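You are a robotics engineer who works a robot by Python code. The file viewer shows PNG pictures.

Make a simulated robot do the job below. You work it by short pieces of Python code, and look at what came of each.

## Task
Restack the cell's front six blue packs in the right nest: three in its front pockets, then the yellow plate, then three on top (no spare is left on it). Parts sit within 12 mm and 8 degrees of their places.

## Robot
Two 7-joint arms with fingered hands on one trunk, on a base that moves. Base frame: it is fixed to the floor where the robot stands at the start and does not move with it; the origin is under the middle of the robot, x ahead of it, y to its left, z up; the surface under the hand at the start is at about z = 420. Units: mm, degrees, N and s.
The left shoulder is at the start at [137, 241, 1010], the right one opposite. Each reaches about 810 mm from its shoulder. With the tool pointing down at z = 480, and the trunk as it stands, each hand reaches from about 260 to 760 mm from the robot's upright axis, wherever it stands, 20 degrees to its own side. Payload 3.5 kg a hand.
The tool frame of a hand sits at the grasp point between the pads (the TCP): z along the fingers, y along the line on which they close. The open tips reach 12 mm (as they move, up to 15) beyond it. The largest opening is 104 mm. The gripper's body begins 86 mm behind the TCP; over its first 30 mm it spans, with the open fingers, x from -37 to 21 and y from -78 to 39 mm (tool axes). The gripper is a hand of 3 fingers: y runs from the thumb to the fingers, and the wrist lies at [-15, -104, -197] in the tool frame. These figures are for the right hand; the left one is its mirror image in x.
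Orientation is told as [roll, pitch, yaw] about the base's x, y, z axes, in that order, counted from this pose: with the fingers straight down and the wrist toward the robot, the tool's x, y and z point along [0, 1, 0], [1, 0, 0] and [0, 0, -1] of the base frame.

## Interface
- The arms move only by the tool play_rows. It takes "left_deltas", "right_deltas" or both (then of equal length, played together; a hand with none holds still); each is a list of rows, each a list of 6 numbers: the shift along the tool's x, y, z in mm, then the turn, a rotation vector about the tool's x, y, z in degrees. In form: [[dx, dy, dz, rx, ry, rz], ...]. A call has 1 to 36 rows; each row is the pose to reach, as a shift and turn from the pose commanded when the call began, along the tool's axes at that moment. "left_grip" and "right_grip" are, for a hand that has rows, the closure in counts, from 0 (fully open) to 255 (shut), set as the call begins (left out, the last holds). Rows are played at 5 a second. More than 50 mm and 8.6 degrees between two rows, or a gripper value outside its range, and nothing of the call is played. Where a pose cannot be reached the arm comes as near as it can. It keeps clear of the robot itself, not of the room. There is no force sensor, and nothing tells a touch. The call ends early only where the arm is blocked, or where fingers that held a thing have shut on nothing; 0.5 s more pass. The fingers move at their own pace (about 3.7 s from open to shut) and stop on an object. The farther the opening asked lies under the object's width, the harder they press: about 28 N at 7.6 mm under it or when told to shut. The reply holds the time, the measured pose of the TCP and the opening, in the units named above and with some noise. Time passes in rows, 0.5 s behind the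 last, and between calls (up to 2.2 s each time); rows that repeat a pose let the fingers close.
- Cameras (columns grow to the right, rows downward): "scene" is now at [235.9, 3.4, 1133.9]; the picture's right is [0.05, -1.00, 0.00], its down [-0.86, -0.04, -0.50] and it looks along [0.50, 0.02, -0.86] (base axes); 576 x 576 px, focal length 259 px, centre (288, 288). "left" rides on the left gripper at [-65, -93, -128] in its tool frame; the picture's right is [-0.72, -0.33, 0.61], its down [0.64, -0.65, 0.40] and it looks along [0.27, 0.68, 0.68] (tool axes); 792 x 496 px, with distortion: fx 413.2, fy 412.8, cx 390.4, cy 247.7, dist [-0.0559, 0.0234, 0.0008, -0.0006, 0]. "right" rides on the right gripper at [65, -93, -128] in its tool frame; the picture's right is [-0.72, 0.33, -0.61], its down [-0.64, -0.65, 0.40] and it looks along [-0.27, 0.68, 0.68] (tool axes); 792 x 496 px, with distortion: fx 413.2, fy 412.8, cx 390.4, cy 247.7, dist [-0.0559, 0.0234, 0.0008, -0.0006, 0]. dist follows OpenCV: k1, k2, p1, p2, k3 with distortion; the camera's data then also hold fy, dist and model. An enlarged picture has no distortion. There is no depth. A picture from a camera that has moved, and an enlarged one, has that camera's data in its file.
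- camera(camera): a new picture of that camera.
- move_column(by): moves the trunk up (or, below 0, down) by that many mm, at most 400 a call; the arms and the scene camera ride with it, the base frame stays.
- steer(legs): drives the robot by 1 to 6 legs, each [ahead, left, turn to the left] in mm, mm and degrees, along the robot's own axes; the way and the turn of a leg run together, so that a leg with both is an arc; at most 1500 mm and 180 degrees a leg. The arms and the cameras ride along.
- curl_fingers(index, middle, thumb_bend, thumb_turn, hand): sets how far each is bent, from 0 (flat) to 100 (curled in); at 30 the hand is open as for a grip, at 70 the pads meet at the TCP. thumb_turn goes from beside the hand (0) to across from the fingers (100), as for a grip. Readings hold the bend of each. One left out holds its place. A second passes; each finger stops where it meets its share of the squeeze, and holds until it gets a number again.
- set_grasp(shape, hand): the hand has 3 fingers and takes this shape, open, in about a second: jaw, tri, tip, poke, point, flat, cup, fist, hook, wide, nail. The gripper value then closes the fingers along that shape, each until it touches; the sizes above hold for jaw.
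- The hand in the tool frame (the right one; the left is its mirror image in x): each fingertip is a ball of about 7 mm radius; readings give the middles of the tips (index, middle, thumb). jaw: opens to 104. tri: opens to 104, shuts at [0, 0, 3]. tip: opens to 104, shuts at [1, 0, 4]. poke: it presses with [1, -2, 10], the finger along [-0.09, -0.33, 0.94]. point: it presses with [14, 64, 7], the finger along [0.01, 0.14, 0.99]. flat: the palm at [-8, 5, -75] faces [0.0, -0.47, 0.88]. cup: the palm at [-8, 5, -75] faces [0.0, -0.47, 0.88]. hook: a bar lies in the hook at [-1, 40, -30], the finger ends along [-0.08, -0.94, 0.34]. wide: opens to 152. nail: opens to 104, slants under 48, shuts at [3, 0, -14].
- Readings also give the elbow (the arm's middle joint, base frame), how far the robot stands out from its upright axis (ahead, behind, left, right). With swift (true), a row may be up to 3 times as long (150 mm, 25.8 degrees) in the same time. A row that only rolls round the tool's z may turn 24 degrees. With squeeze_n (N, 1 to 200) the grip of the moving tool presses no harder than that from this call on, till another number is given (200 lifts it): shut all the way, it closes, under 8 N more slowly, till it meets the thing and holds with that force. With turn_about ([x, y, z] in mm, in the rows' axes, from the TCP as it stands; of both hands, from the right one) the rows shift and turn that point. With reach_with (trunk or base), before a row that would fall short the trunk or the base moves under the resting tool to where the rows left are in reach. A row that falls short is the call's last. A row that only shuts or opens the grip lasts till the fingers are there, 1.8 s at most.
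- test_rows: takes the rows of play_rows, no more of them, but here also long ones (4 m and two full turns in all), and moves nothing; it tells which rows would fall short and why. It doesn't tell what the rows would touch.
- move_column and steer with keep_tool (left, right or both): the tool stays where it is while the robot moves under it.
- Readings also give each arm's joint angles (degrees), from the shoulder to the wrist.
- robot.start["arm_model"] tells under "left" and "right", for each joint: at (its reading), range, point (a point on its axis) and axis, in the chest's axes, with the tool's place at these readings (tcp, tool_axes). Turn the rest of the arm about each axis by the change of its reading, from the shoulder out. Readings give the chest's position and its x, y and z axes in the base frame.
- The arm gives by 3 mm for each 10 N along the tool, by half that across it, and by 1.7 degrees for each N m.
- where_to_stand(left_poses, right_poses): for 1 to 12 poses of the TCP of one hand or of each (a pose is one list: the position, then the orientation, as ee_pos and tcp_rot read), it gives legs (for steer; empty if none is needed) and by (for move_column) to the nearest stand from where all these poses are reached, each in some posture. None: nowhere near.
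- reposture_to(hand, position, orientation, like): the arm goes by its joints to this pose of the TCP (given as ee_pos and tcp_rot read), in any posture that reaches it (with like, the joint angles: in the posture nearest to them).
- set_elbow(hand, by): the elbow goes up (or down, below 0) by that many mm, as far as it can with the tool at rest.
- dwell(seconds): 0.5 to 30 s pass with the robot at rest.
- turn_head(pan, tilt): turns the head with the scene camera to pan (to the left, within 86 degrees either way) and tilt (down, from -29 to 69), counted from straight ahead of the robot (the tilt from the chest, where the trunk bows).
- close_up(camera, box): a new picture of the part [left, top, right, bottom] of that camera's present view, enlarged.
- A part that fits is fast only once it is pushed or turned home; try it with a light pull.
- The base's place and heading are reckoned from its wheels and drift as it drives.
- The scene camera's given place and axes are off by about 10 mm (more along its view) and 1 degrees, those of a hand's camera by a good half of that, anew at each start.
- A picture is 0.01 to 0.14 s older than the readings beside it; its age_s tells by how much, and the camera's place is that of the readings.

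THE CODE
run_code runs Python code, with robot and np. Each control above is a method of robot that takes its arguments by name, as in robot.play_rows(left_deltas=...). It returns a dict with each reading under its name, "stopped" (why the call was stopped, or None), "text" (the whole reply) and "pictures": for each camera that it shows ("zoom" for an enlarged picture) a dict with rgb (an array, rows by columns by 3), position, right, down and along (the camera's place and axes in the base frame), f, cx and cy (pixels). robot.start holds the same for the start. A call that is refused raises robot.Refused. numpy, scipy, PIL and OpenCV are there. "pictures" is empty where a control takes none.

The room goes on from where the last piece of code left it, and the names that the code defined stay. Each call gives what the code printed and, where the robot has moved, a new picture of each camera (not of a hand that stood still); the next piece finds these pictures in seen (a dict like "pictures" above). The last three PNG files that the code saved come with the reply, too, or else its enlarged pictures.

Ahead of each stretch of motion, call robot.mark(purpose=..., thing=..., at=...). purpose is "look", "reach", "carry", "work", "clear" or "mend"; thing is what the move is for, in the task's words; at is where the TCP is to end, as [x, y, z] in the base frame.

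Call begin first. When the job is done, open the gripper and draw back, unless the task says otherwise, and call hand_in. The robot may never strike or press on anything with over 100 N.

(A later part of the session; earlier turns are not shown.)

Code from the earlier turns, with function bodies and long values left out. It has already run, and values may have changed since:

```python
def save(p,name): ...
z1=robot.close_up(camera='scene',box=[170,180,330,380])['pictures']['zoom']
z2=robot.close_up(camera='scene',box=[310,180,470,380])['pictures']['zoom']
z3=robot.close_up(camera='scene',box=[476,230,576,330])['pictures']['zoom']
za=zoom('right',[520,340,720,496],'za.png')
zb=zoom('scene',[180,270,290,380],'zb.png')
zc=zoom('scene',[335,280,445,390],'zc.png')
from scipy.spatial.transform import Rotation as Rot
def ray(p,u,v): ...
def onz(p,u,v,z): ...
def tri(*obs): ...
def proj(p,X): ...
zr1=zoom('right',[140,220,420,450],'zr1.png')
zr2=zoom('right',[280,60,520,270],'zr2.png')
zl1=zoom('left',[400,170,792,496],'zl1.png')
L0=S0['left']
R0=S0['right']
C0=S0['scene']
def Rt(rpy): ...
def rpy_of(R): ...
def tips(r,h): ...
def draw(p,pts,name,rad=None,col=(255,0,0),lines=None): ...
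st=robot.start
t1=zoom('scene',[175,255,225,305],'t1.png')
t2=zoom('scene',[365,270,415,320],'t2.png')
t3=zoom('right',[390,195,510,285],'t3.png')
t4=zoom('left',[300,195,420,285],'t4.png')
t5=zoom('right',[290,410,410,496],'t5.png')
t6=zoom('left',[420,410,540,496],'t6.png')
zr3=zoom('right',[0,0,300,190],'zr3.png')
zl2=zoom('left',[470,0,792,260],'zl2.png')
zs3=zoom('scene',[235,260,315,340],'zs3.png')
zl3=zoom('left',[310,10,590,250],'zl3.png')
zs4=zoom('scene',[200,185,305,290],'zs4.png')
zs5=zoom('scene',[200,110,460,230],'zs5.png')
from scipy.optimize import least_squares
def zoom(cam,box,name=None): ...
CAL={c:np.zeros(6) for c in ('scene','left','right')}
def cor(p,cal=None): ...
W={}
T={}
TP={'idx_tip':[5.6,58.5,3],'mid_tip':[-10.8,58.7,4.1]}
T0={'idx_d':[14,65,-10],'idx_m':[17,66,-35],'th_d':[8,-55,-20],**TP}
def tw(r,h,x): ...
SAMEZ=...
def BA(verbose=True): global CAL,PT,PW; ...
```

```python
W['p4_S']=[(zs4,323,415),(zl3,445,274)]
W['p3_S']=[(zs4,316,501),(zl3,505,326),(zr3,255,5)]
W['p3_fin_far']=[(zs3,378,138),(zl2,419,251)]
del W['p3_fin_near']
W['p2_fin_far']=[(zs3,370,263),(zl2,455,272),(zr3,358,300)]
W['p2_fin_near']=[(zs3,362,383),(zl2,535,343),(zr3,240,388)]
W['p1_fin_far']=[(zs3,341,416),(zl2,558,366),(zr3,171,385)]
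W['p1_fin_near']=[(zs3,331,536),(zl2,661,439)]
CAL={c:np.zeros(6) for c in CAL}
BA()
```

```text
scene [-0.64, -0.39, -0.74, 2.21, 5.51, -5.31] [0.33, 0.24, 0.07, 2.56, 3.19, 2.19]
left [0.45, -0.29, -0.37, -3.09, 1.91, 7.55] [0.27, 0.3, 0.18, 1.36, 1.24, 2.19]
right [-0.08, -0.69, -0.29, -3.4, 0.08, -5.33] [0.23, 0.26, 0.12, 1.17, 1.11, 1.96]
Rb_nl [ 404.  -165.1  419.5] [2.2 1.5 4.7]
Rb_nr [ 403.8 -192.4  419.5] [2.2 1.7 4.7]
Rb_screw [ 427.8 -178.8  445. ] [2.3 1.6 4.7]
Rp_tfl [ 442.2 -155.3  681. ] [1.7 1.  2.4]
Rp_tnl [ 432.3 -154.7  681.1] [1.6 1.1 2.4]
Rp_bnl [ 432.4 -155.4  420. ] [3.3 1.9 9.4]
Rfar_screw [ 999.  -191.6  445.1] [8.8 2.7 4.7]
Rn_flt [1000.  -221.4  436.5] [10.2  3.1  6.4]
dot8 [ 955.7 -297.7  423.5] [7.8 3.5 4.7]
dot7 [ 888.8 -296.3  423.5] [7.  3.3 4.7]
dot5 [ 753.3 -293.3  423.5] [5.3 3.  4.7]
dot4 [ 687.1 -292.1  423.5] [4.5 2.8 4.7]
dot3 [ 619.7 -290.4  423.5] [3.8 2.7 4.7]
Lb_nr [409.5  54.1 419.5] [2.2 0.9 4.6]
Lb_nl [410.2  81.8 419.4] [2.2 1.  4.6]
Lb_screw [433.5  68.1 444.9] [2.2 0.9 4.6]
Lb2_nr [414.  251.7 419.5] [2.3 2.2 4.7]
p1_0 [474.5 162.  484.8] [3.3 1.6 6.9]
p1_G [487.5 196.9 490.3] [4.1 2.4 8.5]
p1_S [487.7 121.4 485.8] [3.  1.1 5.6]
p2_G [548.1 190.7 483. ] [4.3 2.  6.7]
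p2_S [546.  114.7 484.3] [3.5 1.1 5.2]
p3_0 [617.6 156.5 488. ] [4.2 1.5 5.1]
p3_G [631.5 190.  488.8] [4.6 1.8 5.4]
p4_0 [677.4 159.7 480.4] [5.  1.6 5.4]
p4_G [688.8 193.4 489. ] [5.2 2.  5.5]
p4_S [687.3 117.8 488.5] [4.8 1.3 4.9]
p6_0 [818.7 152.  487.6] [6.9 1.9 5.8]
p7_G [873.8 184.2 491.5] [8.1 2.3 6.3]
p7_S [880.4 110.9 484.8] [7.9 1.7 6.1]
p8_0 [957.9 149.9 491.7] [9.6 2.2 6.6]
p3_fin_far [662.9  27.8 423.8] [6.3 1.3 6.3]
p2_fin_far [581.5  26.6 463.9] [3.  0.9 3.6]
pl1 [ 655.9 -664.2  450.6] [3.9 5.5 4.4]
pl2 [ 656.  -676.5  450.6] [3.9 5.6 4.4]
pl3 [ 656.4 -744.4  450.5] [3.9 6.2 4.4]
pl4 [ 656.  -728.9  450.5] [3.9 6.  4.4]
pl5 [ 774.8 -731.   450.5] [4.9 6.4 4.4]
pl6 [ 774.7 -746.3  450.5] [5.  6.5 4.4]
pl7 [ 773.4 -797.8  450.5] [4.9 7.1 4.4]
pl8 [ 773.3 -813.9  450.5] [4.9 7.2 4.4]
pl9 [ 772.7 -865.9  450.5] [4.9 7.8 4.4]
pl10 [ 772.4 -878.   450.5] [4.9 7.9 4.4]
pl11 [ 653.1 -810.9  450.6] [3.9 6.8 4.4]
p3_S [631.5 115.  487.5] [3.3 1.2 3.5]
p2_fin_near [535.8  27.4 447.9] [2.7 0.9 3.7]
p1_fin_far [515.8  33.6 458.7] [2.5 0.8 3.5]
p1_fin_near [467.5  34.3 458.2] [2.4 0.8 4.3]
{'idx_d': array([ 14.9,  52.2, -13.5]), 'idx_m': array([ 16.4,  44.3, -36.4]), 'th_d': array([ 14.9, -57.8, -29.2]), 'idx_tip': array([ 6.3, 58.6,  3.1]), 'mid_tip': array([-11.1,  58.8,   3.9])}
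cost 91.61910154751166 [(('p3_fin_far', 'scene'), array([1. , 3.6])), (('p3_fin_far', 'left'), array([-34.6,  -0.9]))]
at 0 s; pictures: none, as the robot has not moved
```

```python
del W['p3_fin_far']
BA(False)
zs6=zoom('scene',[215,330,395,490],'zs6.png')
zr4=zoom('right',[0,330,260,496],'zr4.png')
zl4=zoom('left',[560,340,792,496],'zl4.png')
```

```text
scene [-0.51, -0.35, -0.75, 1.75, 6.69, -5.7] [0.33, 0.24, 0.07, 2.54, 3.18, 2.18]
left [0.38, -0.23, -0.37, -3.42, 1.7, 8.48] [0.27, 0.3, 0.18, 1.34, 1.23, 2.21]
right [-0.07, -0.61, -0.32, -3.62, 0.15, -4.74] [0.23, 0.25, 0.12, 1.16, 1.11, 1.97]
cost 20.661105457798598 []
at 0 s; pictures: zs6.png, zr4.png, zl4.png
```

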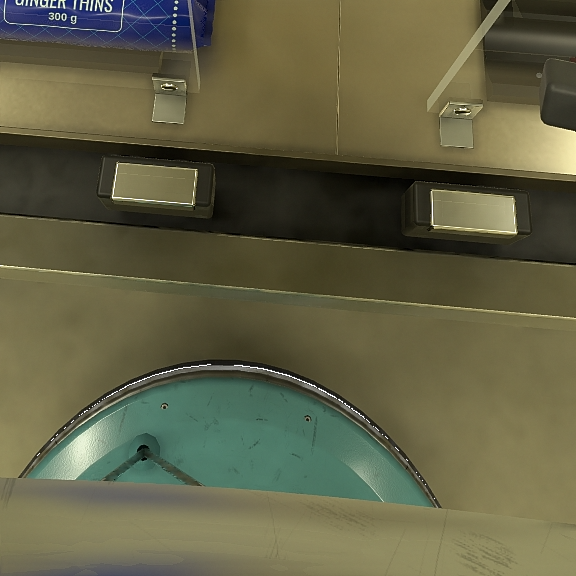

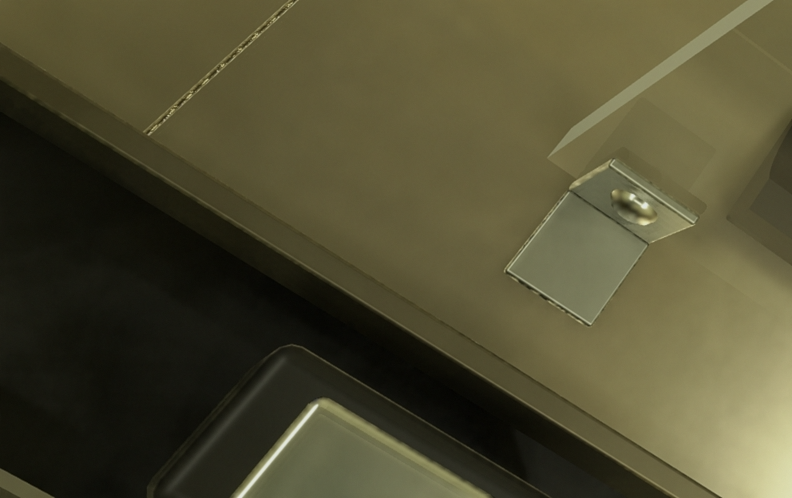

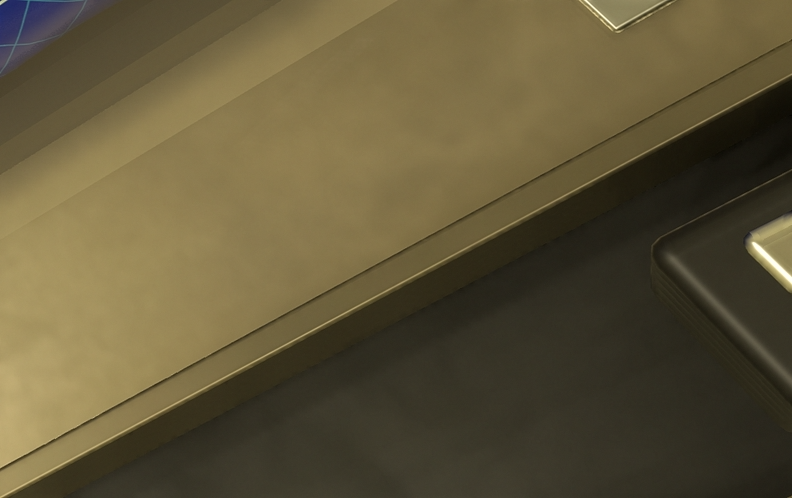

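```python
def ctri(*obs): return tri(*[(cor(p),u,v) for p,u,v in obs])
def conz(p,u,v,z): return onz(cor(p),u,v,z)
print('latch R corner',ctri((zs6,432,190),(zr4,318,400)), ctri((zs6,416,181),(zr4,290,346)))
print('latch L corner',ctri((zs6,116,163),(zl4,746,240)), ctri((zs6,104,156),(zl4,652,245)))
print('seam end',ctri((zs6,337,154),(zr4,146,134)),conz(zs6,337,154,420),conz(zr4,146,134,420))
for z in (420,400,380,360,340,300):
    print(z,'inner',conz(zs6,0,215,z),conz(zs6,576,263,z),conz(zr4,0,468,z),conz(zr4,55,497,z),' outer',conz(zs6,0,277,z),conz(zs6,576,330,z))
for z in (100,200,250,300,350): print(z,conz(zs6,235,360,z))
for n in PW: print(n,PW[n])
print(robot.where_to_stand(left_poses=[[831,150,472,0,0,0],[831,150,740,0,0,0],[492,-288,465,0,35,0],[502,157,465,0,35,0],[764,150,455,0,20,0]],right_poses=[[714,-771,440,0,0,0],[552,-289,490,0,0,90]]))
```

```text
latch R corner (array([ 358.4, -145.3,  467.9]), [0.2, 0.2]) (array([ 364.2, -133.6,  467.4]), [0.2, 0.2])
latch L corner (array([364.4, 101.3, 465.6]), [0.4, 0.4]) (array([370.6, 112.5, 459.2]), [0.4, 0.4])
seam end (array([390.2, -77.5, 423.1]), [1.2, 1.2]) [392.1 -77.4 420. ] [389.6 -77.6 420. ]
420 inner [326.5 197.3 420. ] [ 318.7 -267.   420. ] [ 326.6 -106.2  420. ] [ 326.4 -118.5  420. ]  outer [280.8 188.1 420. ] [ 270.9 -260.2  420. ]
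400 inner [329.3 202.8 400. ] [ 321.2 -274.5  400. ] [ 326.1 -105.4  400. ] [ 325.9 -118.3  400. ]  outer [282.3 193.3 400. ] [ 272.1 -267.5  400. ]
380 inner [332.  208.3 380. ] [ 323.8 -282.   380. ] [ 325.6 -104.6  380. ] [ 325.4 -118.2  380. ]  outer [283.8 198.5 380. ] [ 273.3 -274.8  380. ]
360 inner [334.8 213.8 360. ] [ 326.3 -289.5  360. ] [ 325.1 -103.8  360. ] [ 324.9 -118.   360. ]  outer [285.3 203.7 360. ] [ 274.5 -282.1  360. ]
340 inner [337.6 219.2 340. ] [ 328.9 -297.   340. ] [ 324.6 -103.   340. ] [ 324.4 -117.9  340. ]  outer [286.8 208.9 340. ] [ 275.7 -289.4  340. ]
300 inner [343.1 230.2 300. ] [ 334. -312.  300.] [ 323.6 -101.4  300. ] [ 323.4 -117.5  300. ]  outer [289.7 219.4 300. ] [ 278.2 -304.   300. ]
100 [238.4  -1.  100. ]
200 [237.3  -0.8 200. ]
250 [236.8  -0.7 250. ]
300 [236.3  -0.6 300. ]
350 [235.7  -0.5 350. ]
Rb_nl [ 404.8 -165.6  418.2]
Rb_nr [ 404.5 -193.   418.2]
Rb_screw [ 428.7 -179.5  443.4]
Rp_tfl [ 442.1 -155.3  681.2]
Rp_tnl [ 432.1 -154.7  681.3]
Rp_bnl [ 433.5 -156.1  417.8]
Rfar_screw [1002.8 -192.6  443.6]
Rn_flt [1004.1 -222.6  434.7]
dot8 [ 959.2 -299.2  421.8]
dot7 [ 891.9 -297.7  421.8]
dot5 [ 755.7 -294.6  421.8]
dot4 [ 689.1 -293.4  421.9]
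dot3 [ 621.3 -291.6  421.9]
Lb_nr [410.1  54.1 418.2]
Lb_nl [410.8  81.8 418.1]
Lb_screw [434.3  68.1 443.3]
Lb2_nr [414.6 252.1 418.2]
p1_0 [475.5 162.4 483.1]
p1_G [488.7 197.5 488.2]
p1_S [488.6 121.6 484.3]
p2_G [549.7 191.3 480.7]
p2_S [547.3 115.  482.6]
p3_0 [619.5 157.  485.7]
p3_G [633.7 190.7 486.4]
p4_0 [679.9 160.3 477.7]
p4_G [691.4 194.2 486.3]
p4_S [689.7 118.2 486.1]
p6_0 [822.6 152.7 484.5]
p7_G [878.5 185.2 488.1]
p7_S [885.1 111.3 481.4]
p8_0 [963.7 150.6 488. ]
p2_fin_far [582.9  26.6 462.3]
pl1 [ 656.9 -665.7  450.3]
pl2 [ 657.1 -678.1  450.3]
pl3 [ 657.4 -746.2  450.2]
pl4 [ 657.  -730.7  450.2]
pl5 [ 776.3 -733.1  450.2]
pl6 [ 776.2 -748.4  450.2]
pl7 [ 774.9 -800.1  450.2]
pl8 [ 774.8 -816.2  450.2]
pl9 [ 774.3 -868.5  450.2]
pl10 [ 774.  -880.6  450.2]
pl11 [ 654.2 -812.9  450.3]
p3_S [633.1 115.3 485.9]
p2_fin_near [536.9  27.4 446.3]
p1_fin_far [516.9  33.5 457.1]
p1_fin_near [468.3  34.3 456.7]
{'stopped': None, 'text': 'legs: [[75.0, -225.0, 0.0]]\nby: -100.0', 'legs': [[75.0, -225.0, 0.0]], 'by': -100.0, 'pictures': {}}
at 0 s; pictures: scene
```

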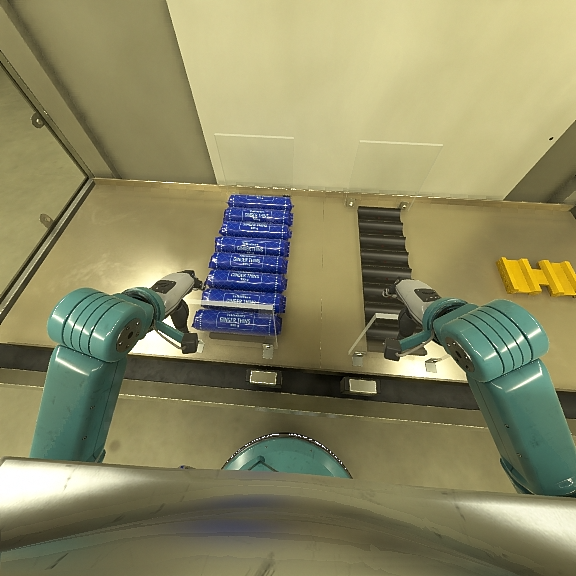

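```python
AM=robot.start['arm_model']
def fk(h,q):
    m=AM[h];P=np.array(m['point'],float);A=np.array(m['axis'],float)
    R=np.eye(3);t=np.zeros(3);pts=[];axs=[]
    for i in range(7):
        p=R@P[i]+t;a=R@A[i];a/=np.linalg.norm(a);pts.append(p);axs.append(a)
        th=np.radians(q[i]-m['at'][i]);K=np.array([[0,-a[2],a[1]],[a[2],0,-a[0]],[-a[1],a[0],0]])
        Ri=np.eye(3)+np.sin(th)*K+(1-np.cos(th))*K@K
        R=Ri@R;t=Ri@(t-p)+p
    return R@np.array(m['tcp'])+t,R@np.array(m['tool_axes']).T,np.array(pts),np.array(axs)
def chest(r): return np.array(r['chest position']),np.array(r['chest axes']).T
def fkw(h,q,ch):
    p,R,pts,axs=fk(h,q);c,A=ch
    return c+A@p,A@R,c+pts@A.T,axs@A.T
for h in ('left','right'):
    p,R,pts,_=fkw(h,st[h+'_joint angles'],chest(st));print(p,rpy_of(R),pts[[1,3,5]],st[h+'_elbow'])
for z in (150,200,250,300,350):
    P=np.array([conz(zs6,u,v,z) for u,v in [(20,477),(235,360),(440,505),(110,392),(350,395)]])
    print(z,np.hypot(P[:,0]+4.2,P[:,1]-1.2))
for x in range(660,1000,20):
    r=robot.where_to_stand(left_poses=[[x,226,472,0,0,0]])
    print(x,r['legs'],r['by'])
```

```text
[428.3 199.2 664.6] [0.1 0.  0. ] [[ 136.3  239.4 1008.8]
 [ 103.1  301.5  714.1]
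 [ 323.9  214.   862. ]] [104.5, 301.3, 715.0]
[ 432.7 -190.1  672.8] [-0.  -0.   0.1] [[ 136.3 -241.6 1008.8]
 [ 137.1 -350.7  726.1]
 [ 328.3 -205.5  870. ]] [137.5, -350.8, 726.1]
150 [239.9 242.1 245.6 240.1 249.4]
200 [234.3 241.5 239.7 238.1 247.1]
250 [229.1 241.  234.1 236.2 244.9]
300 [224.4 240.5 229.1 234.5 242.9]
350 [220.2 239.9 224.5 232.9 241. ]
660 [] -100.0
680 [] -100.0
700 [[75.0, 0.0, 0.0]] -100.0
720 [[75.0, 0.0, 0.0]] -100.0
740 [[75.0, 0.0, 0.0]] -100.0
760 [[75.0, 0.0, 0.0]] -100.0
780 [[75.0, 0.0, 0.0], [0.0, 0.0, -15.0]] -100.0
800 [[75.0, 0.0, 0.0], [0.0, 0.0, -15.0]] -100.0
820 [[75.0, 0.0, 0.0], [0.0, 0.0, -15.0]] -100.0
840 [[75.0, 0.0, 0.0], [0.0, 0.0, -30.0]] -100.0
860 [[75.0, 75.0, 0.0], [0.0, 0.0, -30.0]] -100.0
880 [[75.0, 75.0, 0.0], [0.0, 0.0, -30.0]] -100.0
900 [[75.0, 75.0, 0.0], [0.0, 0.0, -30.0]] -100.0
920 [[75.0, 75.0, 0.0], [0.0, 0.0, -30.0]] -100.0
940 [[75.0, 75.0, 0.0], [0.0, 0.0, -30.0]] -100.0
960 [[75.0, 225.0, 0.0], [0.0, 0.0, -60.0]] -100.0
980 None None
at 0 s; pictures: scene
```

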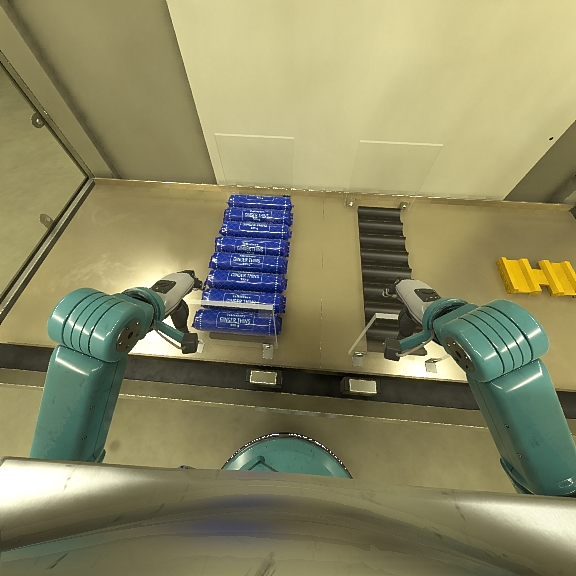

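```python
def delta(p0,R0_,p,R):
    return list(R0_.T@(np.array(p,float)-p0))+list(Rot.from_matrix(R0_.T@R).as_rotvec(degrees=True))
pL=np.array(st['left_ee_pos']);RL=Rt(st['left_tcp_rot'])
for x in (680,700,720,740,760,780,800,820,860,900):
    r=robot.test_rows(left_deltas=[[float(a) for a in delta(pL,RL,[x,226,472],Rt([0,0,0]))]])
    print(x,r['text'])
```

```text
680 every row is in reach
left fingertips at the last pose, as now bent (base frame): [[738.0, 219.0, 470.0], [739.0, 236.0, 469.0], [621.0, 225.0, 471.0]]
700 every row is in reach
left fingertips at the last pose, as now bent (base frame): [[758.0, 218.0, 470.0], [759.0, 235.0, 469.0], [641.0, 225.0, 471.0]]
720 left hand would fall short: row 1 (row 1: the arm is stretched; short by 7.0 mm and 0.0 degrees; the last pose is in reach with the trunk moved by -50.0 mm; with reach_with the robot looks for a place from which the rows are in reach)
left fingertips at the last pose, as now bent (base frame): [[778.0, 218.0, 470.0], [779.0, 235.0, 469.0], [661.0, 225.0, 471.0]]
740 left hand would fall short: row 1 (row 1: the arm is stretched; short by 20.0 mm and 0.0 degrees; the last pose is in reach with the trunk moved by -100.0 mm; with reach_with the robot looks for a place from which the rows are in reach)
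left fingertips at the last pose, as now bent (base frame): [[798.0, 218.0, 470.0], [799.0, 235.0, 469.0], [681.0, 225.0, 471.0]]
760 left hand would fall short: row 1 (row 1: the arm is stretched; short by 37.0 mm and 0.0 degrees; the last pose is in reach with the trunk moved by -100.0 mm; with reach_with the robot looks for a place from which the rows are in reach)
left fingertips at the last pose, as now bent (base frame): [[818.0, 218.0, 470.0], [819.0, 235.0, 469.0], [701.0, 225.0, 471.0]]
780 left hand would fall short: row 1 (row 1: the arm is stretched; short by 54.0 mm and 0.0 degrees; the last pose is in reach with the trunk moved by -100.0 mm; with reach_with the robot looks for a place from which the rows are in reach)
left fingertips at the last pose, as now bent (base frame): [[838.0, 218.0, 470.0], [839.0, 235.0, 469.0], [721.0, 225.0, 471.0]]
800 left hand would fall short: row 1 (row 1: the arm is stretched; short by 71.0 mm and 0.0 degrees; the last pose is in reach with the trunk moved by -100.0 mm; with reach_with the robot looks for a place from which the rows are in reach)
left fingertips at the last pose, as now bent (base frame): [[858.0, 218.0, 470.0], [859.0, 235.0, 469.0], [741.0, 225.0, 471.0]]
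820 left hand would fall short: row 1 (row 1: the arm is stretched; short by 89.0 mm and 0.0 degrees; the last pose is in reach with the trunk moved by -100.0 mm; with reach_with the robot looks for a place from which the rows are in reach)
left fingertips at the last pose, as now bent (base frame): [[878.0, 218.0, 470.0], [879.0, 235.0, 469.0], [761.0, 224.0, 471.0]]
860 left hand would fall short: row 1 (row 1: the arm is stretched; short by 123.0 mm and 0.0 degrees; no clear posture reaches the last pose from here; it does with the base 200.0 mm ahead and 0.0 to the left; with reach_with the robot looks for a place from which the rows are in reach)
left fingertips at the last pose, as now bent (base frame): [[918.0, 218.0, 470.0], [919.0, 235.0, 469.0], [801.0, 224.0, 471.0]]
900 left hand would fall short: row 1 (row 1: the arm is stretched; short by 159.0 mm and 0.0 degrees; no clear posture reaches the last pose from here; it does with the base 300.0 mm ahead and 0.0 to the left; with reach_with the robot looks for a place from which the rows are in reach)
left fingertips at the last pose, as now bent (base frame): [[958.0, 218.0, 470.0], [959.0, 235.0, 469.0], [841.0, 224.0, 471.0]]
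at 0 s; pictures: scene
```

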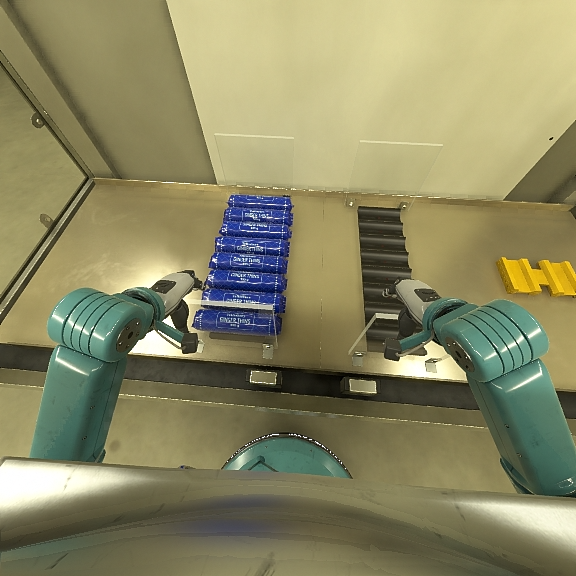

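```python
import re
def trk(x,z):
    t=robot.test_rows(left_deltas=[[float(a) for a in delta(pL,RL,[x,226,z],Rt([0,0,0]))]])['text']
    if t.startswith('every'): return 0
    m=re.search(r'trunk moved by (-?[\d.]+)',t)
    return float(m.group(1)) if m else None
def lim(z,ok,lo,hi):
    for _ in range(8):
        m=(lo+hi)/2
        if trk(m,z) in ok: lo=m
        else: hi=m
    return lo
for name,ok in (('0',(0,)),('-50',(0,-50)),('-100',(0,-50,-100)),):
    pts=[(lim(z,ok,500,1000)-104,z+197) for z in (380,472,600,700)]
    pts=np.array(pts)
    s=least_squares(lambda c:np.hypot(pts[:,0]-c[0],pts[:,1]-c[1])-c[2],[150,1000,575])
    print(name,pts.tolist(),s.x,s.fun)
print([ (x,trk(x,472)) for x in (830,840,850)])
```

```text
0 [[532.71875, 577.0], [610.84375, 669.0], [683.109375, 797.0], [712.40625, 897.0]] [ 102.1 1030.8  625.3] [ 0.4 -1.   1.  -0.4]
-50 [[546.390625, 577.0], [618.65625, 669.0], [683.109375, 797.0], [741.703125, 897.0]] [-976.2 1702.9 1895.6] [-1.9  5.1 -5.1  2. ]
-100 [[665.53125, 577.0], [718.265625, 669.0], [757.328125, 797.0], [767.09375, 897.0]] [206.2 898.4 560.8] [-0.1  0.4 -0.4  0.1]
[(830, None), (840, None), (850, None)]
at 0 s; pictures: scene
```

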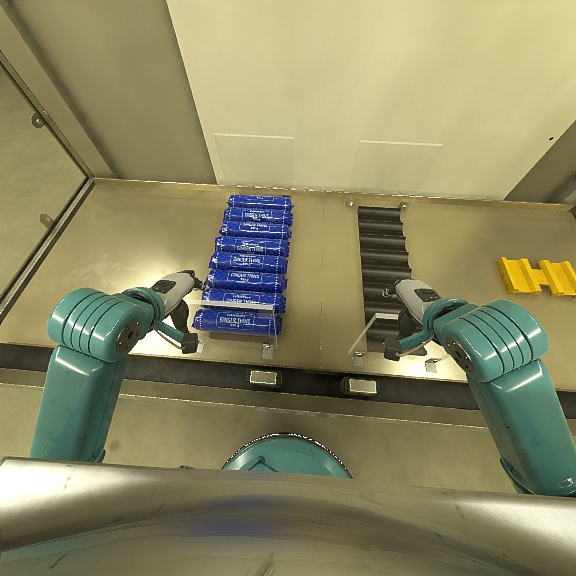

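```python
def swivel(h,pts):
    S,E,Wr=pts[1],pts[3],pts[5];n=(Wr-S)/np.linalg.norm(Wr-S)
    up=np.array([0,0,1.])-n*n[2];up/=np.linalg.norm(up)
    out=np.cross(up,n)*(1 if h=='left' else -1)
    e=E-S
    return np.degrees(np.arctan2(e@up,e@out))   # 0 out, 90 up, -90 down
def ik(h,p,R,ch,sw,q0):
    rg=np.array(AM[h]['range'])
    def f(q):
        pp,RR,pts,_=fkw(h,q,ch)
        return np.concatenate([pp-p,3*Rot.from_matrix(RR@R.T).as_rotvec(degrees=True),[0.2*((swivel(h,pts)-sw+180)%360-180)]])
    s=least_squares(f,np.clip(q0,rg[:,0]+.5,rg[:,1]-.5),bounds=(rg[:,0],rg[:,1]))
    return s.x,np.abs(s.fun[:6]).max(),s.fun[6]/0.2
YAW=-1.25
ex=np.array([np.cos(np.radians(YAW)),np.sin(np.radians(YAW)),0]);ey=np.array([-ex[1],ex[0],0]);ez=np.array([0,0,1.])
PANES=[(np.array([434.2,-287,550.5]),np.array([5,132,130.5])),(np.array([443.9,160,550.5]),np.array([5,132,130.5]))]
def dpane(X):
    X=np.atleast_2d(X);o=[]
    for c,hf in PANES:
        d=np.abs((X-c)@np.stack([ex,ey,ez],1))-hf
        o.append(np.linalg.norm(np.maximum(d,0),axis=1)+np.minimum(d.max(1),0))
    return np.min(o,0)
def seg(a,b,n=25): return a+np.linspace(0,1,n)[:,None]*(b-a)
def clear(h,q,ch):
    p,R,pts,_=fkw(h,q,ch);m=np.array([1 if h=='right' else -1,1,1])
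    t=lambda x:p+R@(m*np.array(x,float))
    return dict(upper=round(dpane(seg(pts[1],pts[3])).min()-50),fore=round(dpane(np.vstack([seg(pts[3],pts[4]),seg(pts[4],pts[5])])).min()-45),
        wrist=round(dpane(pts[5]).min()-58),hand=round(dpane(seg(pts[5],t([-8,-25,-100]))).min()-48),cam=round(dpane(t([70,-104,-139])).min()-28),
        thumb=round(dpane(seg(t([0,-58,2]),t([0,-58,-60]))).min()-14))
def chest_at(bx,by,bow=30.,x=178,z=905):
    A=Rot.from_euler('y',bow,degrees=True).as_matrix();return np.array([bx+x,by,z]),A
CH=chest_at(46,-230)
for h in ('left','right'): print(h,swivel(h,fkw(h,st[h+'_joint angles'],chest(st))[2]),clear(h,st[h+'_joint angles'],chest(st)))
qL=np.array([80,50,-80,60,0,-30,0.])
for name,p,rp in [('hover',[780,150,650],[0,0,YAW]),('pack6',[831,150,472],[0,0,YAW]),('pack5',[764,150,455],[0,20,YAW]),('pack3',[629,155,455],[0,20,YAW]),('pack2',[562,155,455],[0,22,YAW]),('pack1',[502,157,465],[0,35,YAW]),('mid',[600,-70,580],[0,25,YAW]),('pock1',[492,-288,465],[0,35,YAW]),('pock2',[552,-288,455],[0,20,YAW]),('pock3',[620,-288,455],[0,20,YAW]),('top1',[492,-288,535],[0,35,YAW]),('top1up',[520,-288,620],[0,35,YAW])]:
    for sw in (0,30,50):
        q,e,es=ik('left',np.array(p,float),Rt(rp),CH,sw,qL)
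        print(name,sw,q.round(),round(e,1),round(es),fkw('left',q,CH)[2][3].round(),list(clear('left',q,CH).values()))
print(Rt([0,35,0]))
```

```text
left -77.52238444992179 {'upper': 290, 'fore': 168, 'wrist': 157, 'hand': 43, 'cam': 139, 'thumb': 55}
right -66.05011401665705 {'upper': 244, 'fore': 162, 'wrist': 157, 'hand': 47, 'cam': 142, 'thumb': 43}
hover 0 [111.  61. -86.  86.  68. -53.  31.] 0.0 0 [412. 259. 870.] [141, 139, 223, 233, 224, 259]
hover 30 [ 144.   53. -137.   86.   84.  -32.   38.] 0.0 0 [429. 240. 957.] [215, 205, 223, 233, 224, 259]
hover 50 [ 149.   49. -147.   86.   89.  -27.   39.] 0.1 -12 [436. 228. 977.] [223, 215, 223, 233, 224, 259]
pack6 0 [ 92.  38. -81.  45.  73. -32.  11.] 0.0 0 [469. 172. 777.] [48, 51, 220, 230, 250, 310]
pack6 30 [ 105.   36. -117.   45.   99.  -20.   13.] 0.0 0 [488. 167. 816.] [90, 93, 220, 230, 250, 310]
pack6 50 [ 112.   31. -140.   45.  128.  -13.    1.] 0.0 0 [503. 152. 836.] [113, 117, 220, 230, 250, 310]
pack5 0 [ 93.  37. -82.  43.  79. -52.   6.] 0.0 0 [474. 167. 781.] [53, 57, 227, 237, 237, 246]
pack5 30 [ 106.   35. -117.   43.  107.  -41.    5.] 0.0 0 [492. 162. 817.] [93, 97, 227, 237, 237, 246]
pack5 50 [ 112.   30. -140.   43.  131.  -34.   -1.] 0.0 0 [505. 147. 837.] [114, 119, 227, 237, 237, 246]
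pack3 0 [ 70.  62. -65.  91.  59. -56.  30.] 0.0 0 [356. 265. 778.] [79, 5, 91, 101, 102, 111]
pack3 30 [ 113.   60. -125.   91.   70.  -36.   43.] 0.0 0 [407. 261. 859.] [131, 58, 91, 101, 102, 111]
pack3 50 [ 126.   53. -147.   91.   74.  -25.   50.] 0.0 -5 [437. 242. 893.] [162, 76, 92, 102, 102, 111]
pack2 0 [ 49.  68. -47. 104.  54. -59.  33.] 0.0 0 [303. 283. 777.] [118, -17, 32, 42, 41, 45]
pack2 30 [ 115.   69. -128.  104.   59.  -38.   51.] 0.0 0 [367. 285. 865.] [149, 20, 32, 42, 41, 45]
pack2 50 [ 128.   64. -147.  104.   59.  -31.   59.] 0.1 -10 [392. 273. 891.] [166, 29, 32, 42, 41, 45]
pack1 0 [ 45.  70. -42. 107.  61. -71.  31.] 0.0 0 [293. 287. 782.] [129, -13, 23, 33, 20, -10]
pack1 30 [ 118.   71. -131.  107.   72.  -48.   42.] 0.0 0 [358. 289. 873.] [159, 19, 23, 33, 20, -10]
pack1 50 [ 130.   67. -147.  107.   75.  -42.   45.] 0.1 -12 [377. 281. 894.] [172, 25, 23, 33, 20, -9]
mid 0 [108.  43. -94. 114.  66. -79.  72.] 0.0 0 [474. 197. 844.] [115, 118, 147, 142, 112, 122]
mid 30 [ 137.   34. -130.  114.   78.  -54.   81.] 0.0 0 [497. 162. 954.] [203, 158, 147, 142, 112, 122]
mid 50 [ 149.   23. -147.  114.   85.  -38.   84.] 0.0 -1 [ 502.  112. 1010.] [225, 160, 147, 142, 112, 122]
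pock1 0 [ 100.    1. -109.   91.   67.  -72.   96.] 0.0 0 [522. -11. 784.] [79, 36, 23, 33, 19, -10]
pock1 30 [ 118.   -9. -130.   91.   84.  -51.  102.] 0.0 0 [535. -59. 866.] [155, 36, 23, 33, 19, -10]
pock1 50 [ 128.  -19. -142.   91.   98.  -36.  101.] 0.0 0 [ 521. -105.  910.] [188, 36, 23, 33, 19, -10]
pock2 0 [  99.    1. -110.   89.   50.  -73.  100.] 0.0 0 [520. -12. 778.] [74, 37, 24, 34, 35, 44]
pock2 30 [ 117.   -9. -131.   89.   66.  -54.  113.] 0.0 0 [534. -60. 858.] [150, 37, 24, 34, 35, 44]
pock2 50 [ 126.  -19. -144.   89.   75.  -41.  119.] 0.0 0 [ 521. -105.  901.] [182, 37, 24, 34, 35, 44]
pock3 0 [  99.   -1. -106.   74.   55.  -68.   86.] 0.0 0 [520. -22. 780.] [78, 88, 92, 102, 103, 112]
pock3 30 [ 114.   -9. -129.   74.   74.  -51.   95.] 0.0 0 [532. -58. 847.] [141, 102, 92, 102, 103, 112]
pock3 50 [ 122.  -17. -144.   74.   88.  -39.   98.] 0.0 0 [525. -95. 883.] [171, 102, 92, 102, 103, 112]
top1 0 [ 107.    3. -104.   99.   73.  -79.   98.] 0.0 0 [535.  -1. 821.] [109, 65, 52, 38, 27, -10]
top1 30 [ 127.   -6. -124.   99.   90.  -55.  102.] 0.0 0 [539. -44. 915.] [182, 65, 52, 38, 27, -10]
top1 50 [ 138.  -15. -135.   99.  104.  -40.   99.] 0.0 0 [519. -88. 966.] [213, 65, 52, 38, 27, -10]
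top1up 0 [115.   4. -95.  99.  82. -86.  94.] 0.0 0 [543.   5. 866.] [145, 149, 136, 75, 107, 18]
top1up 30 [ 136.   -2. -116.   99.  101.  -62.   93.] 0.0 0 [534. -23. 966.] [206, 149, 136, 75, 107, 18]
top1up 50 [ 148.   -9. -129.   99.  117.  -47.   87.] 0.0 0 [ 508.  -61. 1019.] [229, 149, 136, 75, 107, 18]
[[ 0.   0.8 -0.6]
 [ 1.   0.   0. ]
 [ 0.  -0.6 -0.8]]
at 0 s; pictures: none, as the robot has not moved
```

```python
print('right frame',conz(za,560,280,420),conz(za,592,497,420),conz(C0,576,215,420),conz(C0,95,183,420),conz(C0,0,330,420))
c0=chest(st)
tg={'left':(np.array([725,380,750.]),[0,0,YAW],25),'right':(np.array([640,-520,750.]),[0,0,YAW],20)}
lift={'left':np.array([520,225,760.]),'right':np.array([520,-225,765.])}
QT={}
for h in ('left','right'):
    q0=np.array(st[h+'_joint angles']);sw0=swivel(h,fkw(h,q0,c0)[2])
    q1,e1,_=ik(h,lift[h],Rt([0,0,0]),c0,sw0,q0)
    q2,e2,es=ik(h,tg[h][0],Rt(tg[h][1]),c0,tg[h][2],qL);QT[h]=q2
    q3,e3,es3=ik(h,tg[h][0]+[50,-230,-110],Rt(tg[h][1]),CH,tg[h][2],q2)
    print(h,q1,e1,q2,e2,es,q3,e3,fkw(h,q3,CH)[2][3])
    for s in np.linspace(0,1,9):
        q=q1+(q2-q1)*s;p,R,pts,_=fkw(h,q,c0);print('  ',p.round(),rpy_of(R).round(),pts[3].round(),min(clear(h,q,c0).values()))
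```

```text
right frame [  877.9 -1036.3   420. ] [  738.6 -1036.8   420. ] [ 1023.3 -1050.2   420. ] [1087.7  853.9  420. ] [444.1 853.3 420. ]
left [  36.9   11.1   -5.7  133.2    9.2 -112.5   12.7] 1.9326762412674725e-12 [ 119.6   46.9 -122.7   67.9   91.5  -34.9   24.5] 6.741893682824764e-13 0.0 [ 139.3   56.1 -130.    86.9   78.6  -35.    39.1] 4.4864643461484433e-13 [423.2 248.7 939. ]
   [520. 225. 760.] [ 0. -0.  0.] [254. 294. 735.] 64
   [561. 148. 778.] [  2.  -4. -18.] [298. 311. 763.] 93
   [577.  90. 774.] [  5.  -4. -32.] [335. 327. 797.] 104
   [584.  64. 753.] [  5.  -0. -40.] [362. 345. 836.] 101
   [595.  72. 724.] [  4.   4. -43.] [380. 363. 878.] 100
   [618. 113. 702.] [  3.   8. -39.] [388. 382. 920.] 113
   [651. 181. 696.] [  2.  10. -30.] [387. 402. 962.] 139
   [690. 270. 711.] [  2.   7. -16.] [ 377.  423. 1001.] 173
   [725. 380. 750.] [-0.  0. -1.] [ 359.  443. 1034.] 229
right [  39.5   21.   -12.   133.4   17.3 -111.1   24.5] 9.890754881780595e-12 [ 124.3   68.6 -124.8   74.1   98.   -35.1    5.3] 1.2836614976055016e-13 2.842170943040401e-14 [ 157.9   77.5 -147.    88.7   90.9  -34.1   12. ] 0.001492779343152506 [ 319.7 -761.6  925.5]
   [ 520. -225.  765.] [-0.  0.  0.] [ 262. -344.  753.] 71
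   [ 550. -177.  769.] [-5. -1. 18.] [ 300. -367.  787.] 86
   [ 566. -154.  757.] [-8.  2. 30.] [ 328. -390.  827.] 92
   [ 578. -161.  737.] [-9.  7. 37.] [ 344. -413.  869.] 95
   [ 592. -197.  719.] [-8. 11. 37.] [ 348. -435.  912.] 102
   [ 609. -255.  710.] [-7. 13. 33.] [ 341. -457.  952.] 114
   [ 626. -331.  714.] [-5. 12. 24.] [ 324. -478.  986.] 129
   [ 639. -420.  728.] [-3.  7. 13.] [ 299. -497. 1012.] 142
   [ 640. -520.  750.] [-0.  0. -1.] [ 268. -514. 1028.] 175
at 0 s; pictures: none, as the robot has not moved
```

```python
from scipy.spatial.transform import Slerp
CMD={h:(np.array(st[h+'_ee_pos']),Rt(st[h+'_tcp_rot'])) for h in ('left','right')}
LAST=st
def path(h,wps,step=32,rstep=6.0,n=None,blend=30,start=None,ease=(1,1)):
    p0,R0_=start or CMD[h]
    P=[np.array(p0,float)]+[np.array(w[0],float) for w in wps]
    Rs=[R0_]
    for w in wps: Rs.append(Rs[-1] if w[1] is None else (Rt(w[1]) if np.ndim(w[1])==1 else w[1]))
    RR=Rot.from_matrix(np.array(Rs))
    Ls=[max(np.linalg.norm(P[i+1]-P[i]),np.degrees((RR[i].inv()*RR[i+1]).magnitude())*step/rstep,1e-3) for i in range(len(wps))]
    S=np.concatenate([[0],np.cumsum(Ls)]);sl=Slerp(S,RR);P=np.array(P)
    lin=lambda s:np.array([np.interp(s,S,P[:,k]) for k in range(3)])
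    def pos(s):
        for i in range(1,len(S)-1):
            b=min(blend if len(wps[i-1])<3 else wps[i-1][2],Ls[i-1]/2,Ls[i]/2)
            if b>0 and abs(s-S[i])<b:
                t=(s-S[i]+b)/(2*b);return (1-t)**2*lin(S[i]-b)+2*t*(1-t)*P[i]+t*t*lin(S[i]+b)
        return lin(s)
    def prof(n):
        k=np.arange(n)+.5;v=np.ones(n)
        if ease[0]: v=np.minimum(v,k/(2.5*ease[0]))
        if ease[1]: v=np.minimum(v,(n-k)/(2.5*ease[1]))
        return v/v.sum()
    if n is None:
        n=2
        while prof(n).max()*S[-1]>step: n+=1
    ss=np.minimum(np.cumsum(prof(n))*S[-1],S[-1])
    return [(pos(s),sl(s).as_matrix()) for s in ss]
def rows(h,poses): return [[float(a) for a in delta(*CMD[h],p,R)] for p,R in poses]
def rep(r,hs=('left',)):
    global LAST;LAST=r
    print('t',r['time_s'],'stopped',r['stopped'],'chest',r['chest position'],'base',r['robot x, y, heading'])
    for h in hs:
        q=r[h+'_joint angles']
        print(h,r[h+'_ee_pos'],r[h+'_tcp_rot'],'err',np.array(r[h+'_ee_pos'])-CMD[h][0],'w',r[h+'_width'],'bend',r[h+'_bend'],'tips',r[h+'_fingertips'])
        print('   q',q,'elbow',r[h+'_elbow'],'sw',round(swivel(h,fkw(h,q,chest(r))[2])),clear(h,q,chest(r)))
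def play(left=None,right=None,**kw):
    a={}
    if left: a['left_deltas']=rows('left',left)
    if right: a['right_deltas']=rows('right',right)
    r=robot.play_rows(**a,**kw)
    if left: CMD['left']=left[-1]
    if right: CMD['right']=right[-1]
    rep(r,[h for h,x in (('left',left),('right',right)) if x])
    if r['stopped'] or 'short' in r['text']: print(r['text'])
    return r
def test(left=None,right=None):
    a={}
    if left: a['left_deltas']=rows('left',left)
    if right: a['right_deltas']=rows('right',right)
    t=robot.test_rows(**a)['text'];print(t);return t.startswith('every')
pl=path('left',[([465,208,735],None),([725,380,750],[0,0,YAW])],n=14,blend=40)
pr=path('right',[([463,-200,738],None),([640,-520,750],[0,0,YAW])],n=14,blend=40)
for h,pp in (('left',pl),('right',pr)):
    print(h,[round(dpane([p+R@np.array(t) for t in st[h+'_fingertips']]).min()-9) for p,R in pp])
if test(pl,pr):
    robot.mark(purpose='reach',thing='blue pack',at=[725,380,750])
    r=play(pl,pr)
```

```text
left [31, 40, 44, 45, 47, 53, 69, 91, 117, 145, 176, 208, 227, 233]
right [44, 38, 44, 48, 48, 52, 61, 74, 88, 105, 127, 154, 173, 179]
every row is in reach
left fingertips at the last pose, as now bent (base frame): [[783.0, 371.0, 748.0], [784.0, 388.0, 747.0], [666.0, 380.0, 749.0]]
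right fingertips at the last pose, as now bent (base frame): [[698.0, -514.0, 747.0], [699.0, -531.0, 746.0], [581.0, -518.0, 748.0]]
t 3.2 stopped None chest [117.5, -1.1, 1015.3] base [-4.2, 1.2, -0.1]
left [722.9, 377.3, 750.7] [0.0, 0.3, -1.3] err [-2.1 -2.7  0.7] w 103.6 bend [30.0, 30.0, 30.0, 97.0] tips [[-5.6, 57.4, 3.3], [11.2, 59.0, 4.0], [0.1, -58.7, 0.8]]
   q [67.1, 22.7, -2.4, 68.8, 23.8, -80.8, -7.2] elbow [364.2, 356.4, 843.7] sw -73 {'upper': 141, 'fore': 144, 'wrist': 273, 'hand': 265, 'cam': 239, 'thumb': 226}
right [639.1, -519.9, 750.4] [0.2, 0.3, -1.2] err [-0.9  0.1  0.4] w 103.6 bend [30.0, 30.0, 30.0, 97.0] tips [[5.6, 58.5, 2.6], [-10.4, 58.5, 4.2], [0.4, -58.5, 2.3]]
   q [55.2, 41.9, 5.7, 73.6, 41.8, -80.8, -14.0] elbow [292.1, -445.4, 845.5] sw -61 {'upper': 165, 'fore': 156, 'wrist': 249, 'hand': 221, 'cam': 206, 'thumb': 175}
at 3 s; pictures: scene, right, left
```

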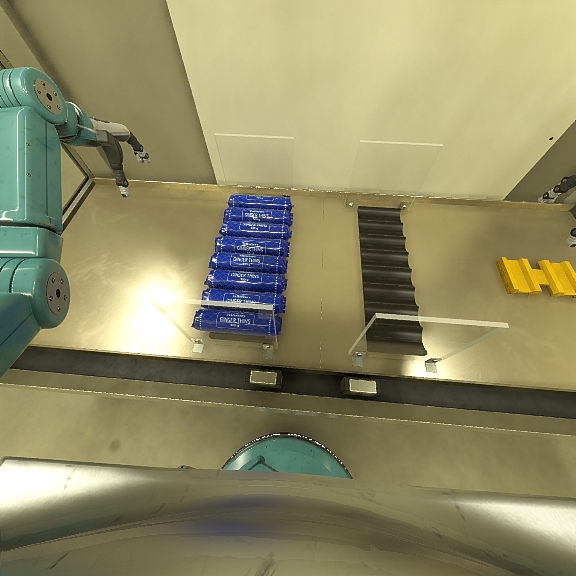

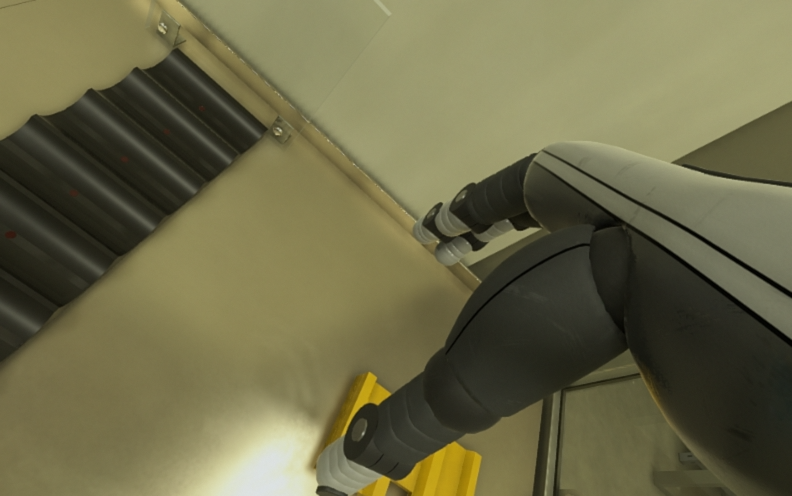

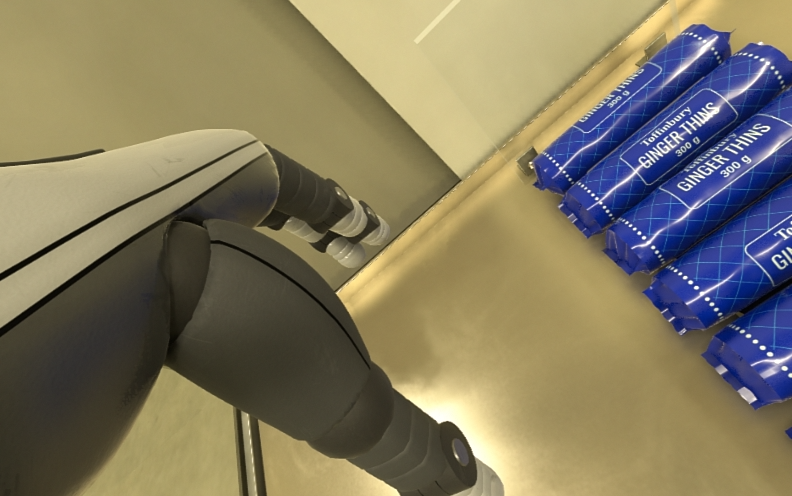

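```python
def cam(c):
    r=robot.camera(camera=c);p=r['pictures'][c];p['cam']=c;return p
r1=r
rr=robot.camera(camera='left');print(rr.keys());print(rr['text'])
L1=cam('left');R1=cam('right');C1=cam('scene')
print(L1['position'],seen['left']['position'],R1['position'],seen['right']['position'])
l1a=zoom('left',[500,10,792,270],'l1a.png')
r1a=zoom('right',[0,0,330,260],'r1a.png')
s1a=zoom('scene',[340,265,450,375],'s1a.png')
print(l1a['position'],r1a['position'])
```

```text
dict_keys(['stopped', 'text', 'taken', 'pictures'])
taken
[630.1 315.7 879.8] [630.1 315.7 879.8] [ 549.3 -454.6  880.3] [ 549.3 -454.6  880.3]
[630.1 315.7 879.8] [ 549.3 -454.6  880.3]
at 3 s; pictures: l1a.png, r1a.png, s1a.png
```

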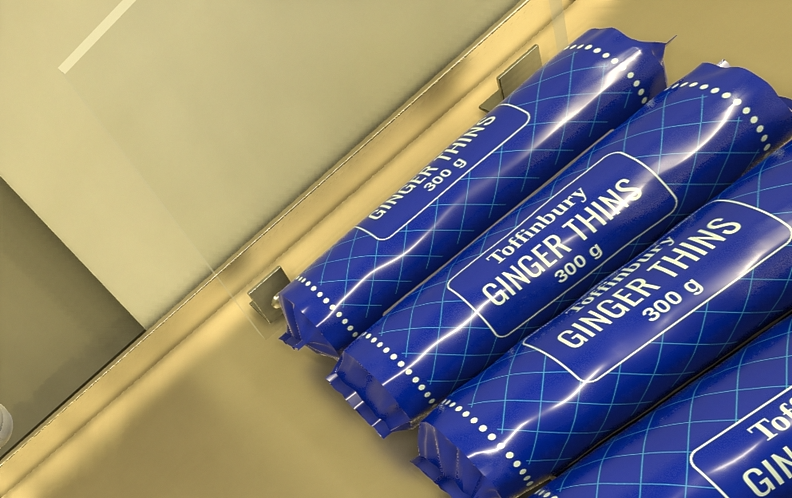

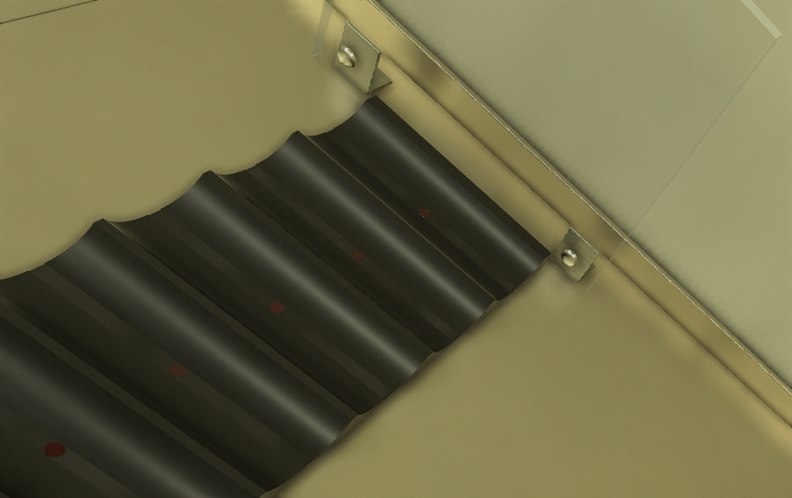

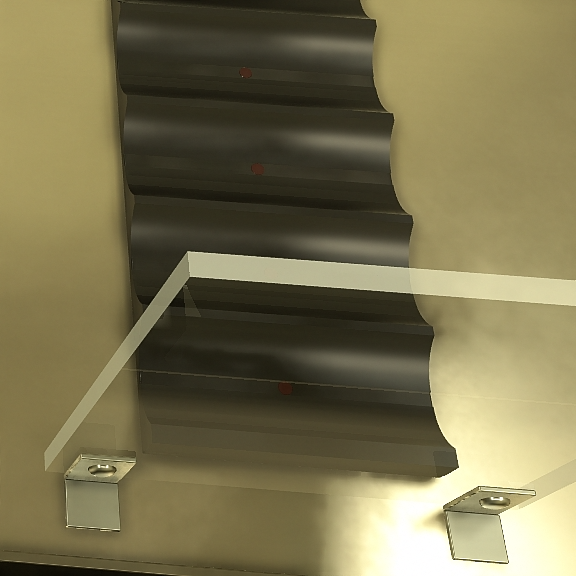

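```python
s1b=zoom('scene',[85,115,175,205],'s1b.png')
s1c=zoom('scene',[140,230,300,370],'s1c.png')
r1b=zoom('right',[0,160,260,380],'r1b.png')
```

```text
at 3 s; pictures: s1b.png, s1c.png, r1b.png
```

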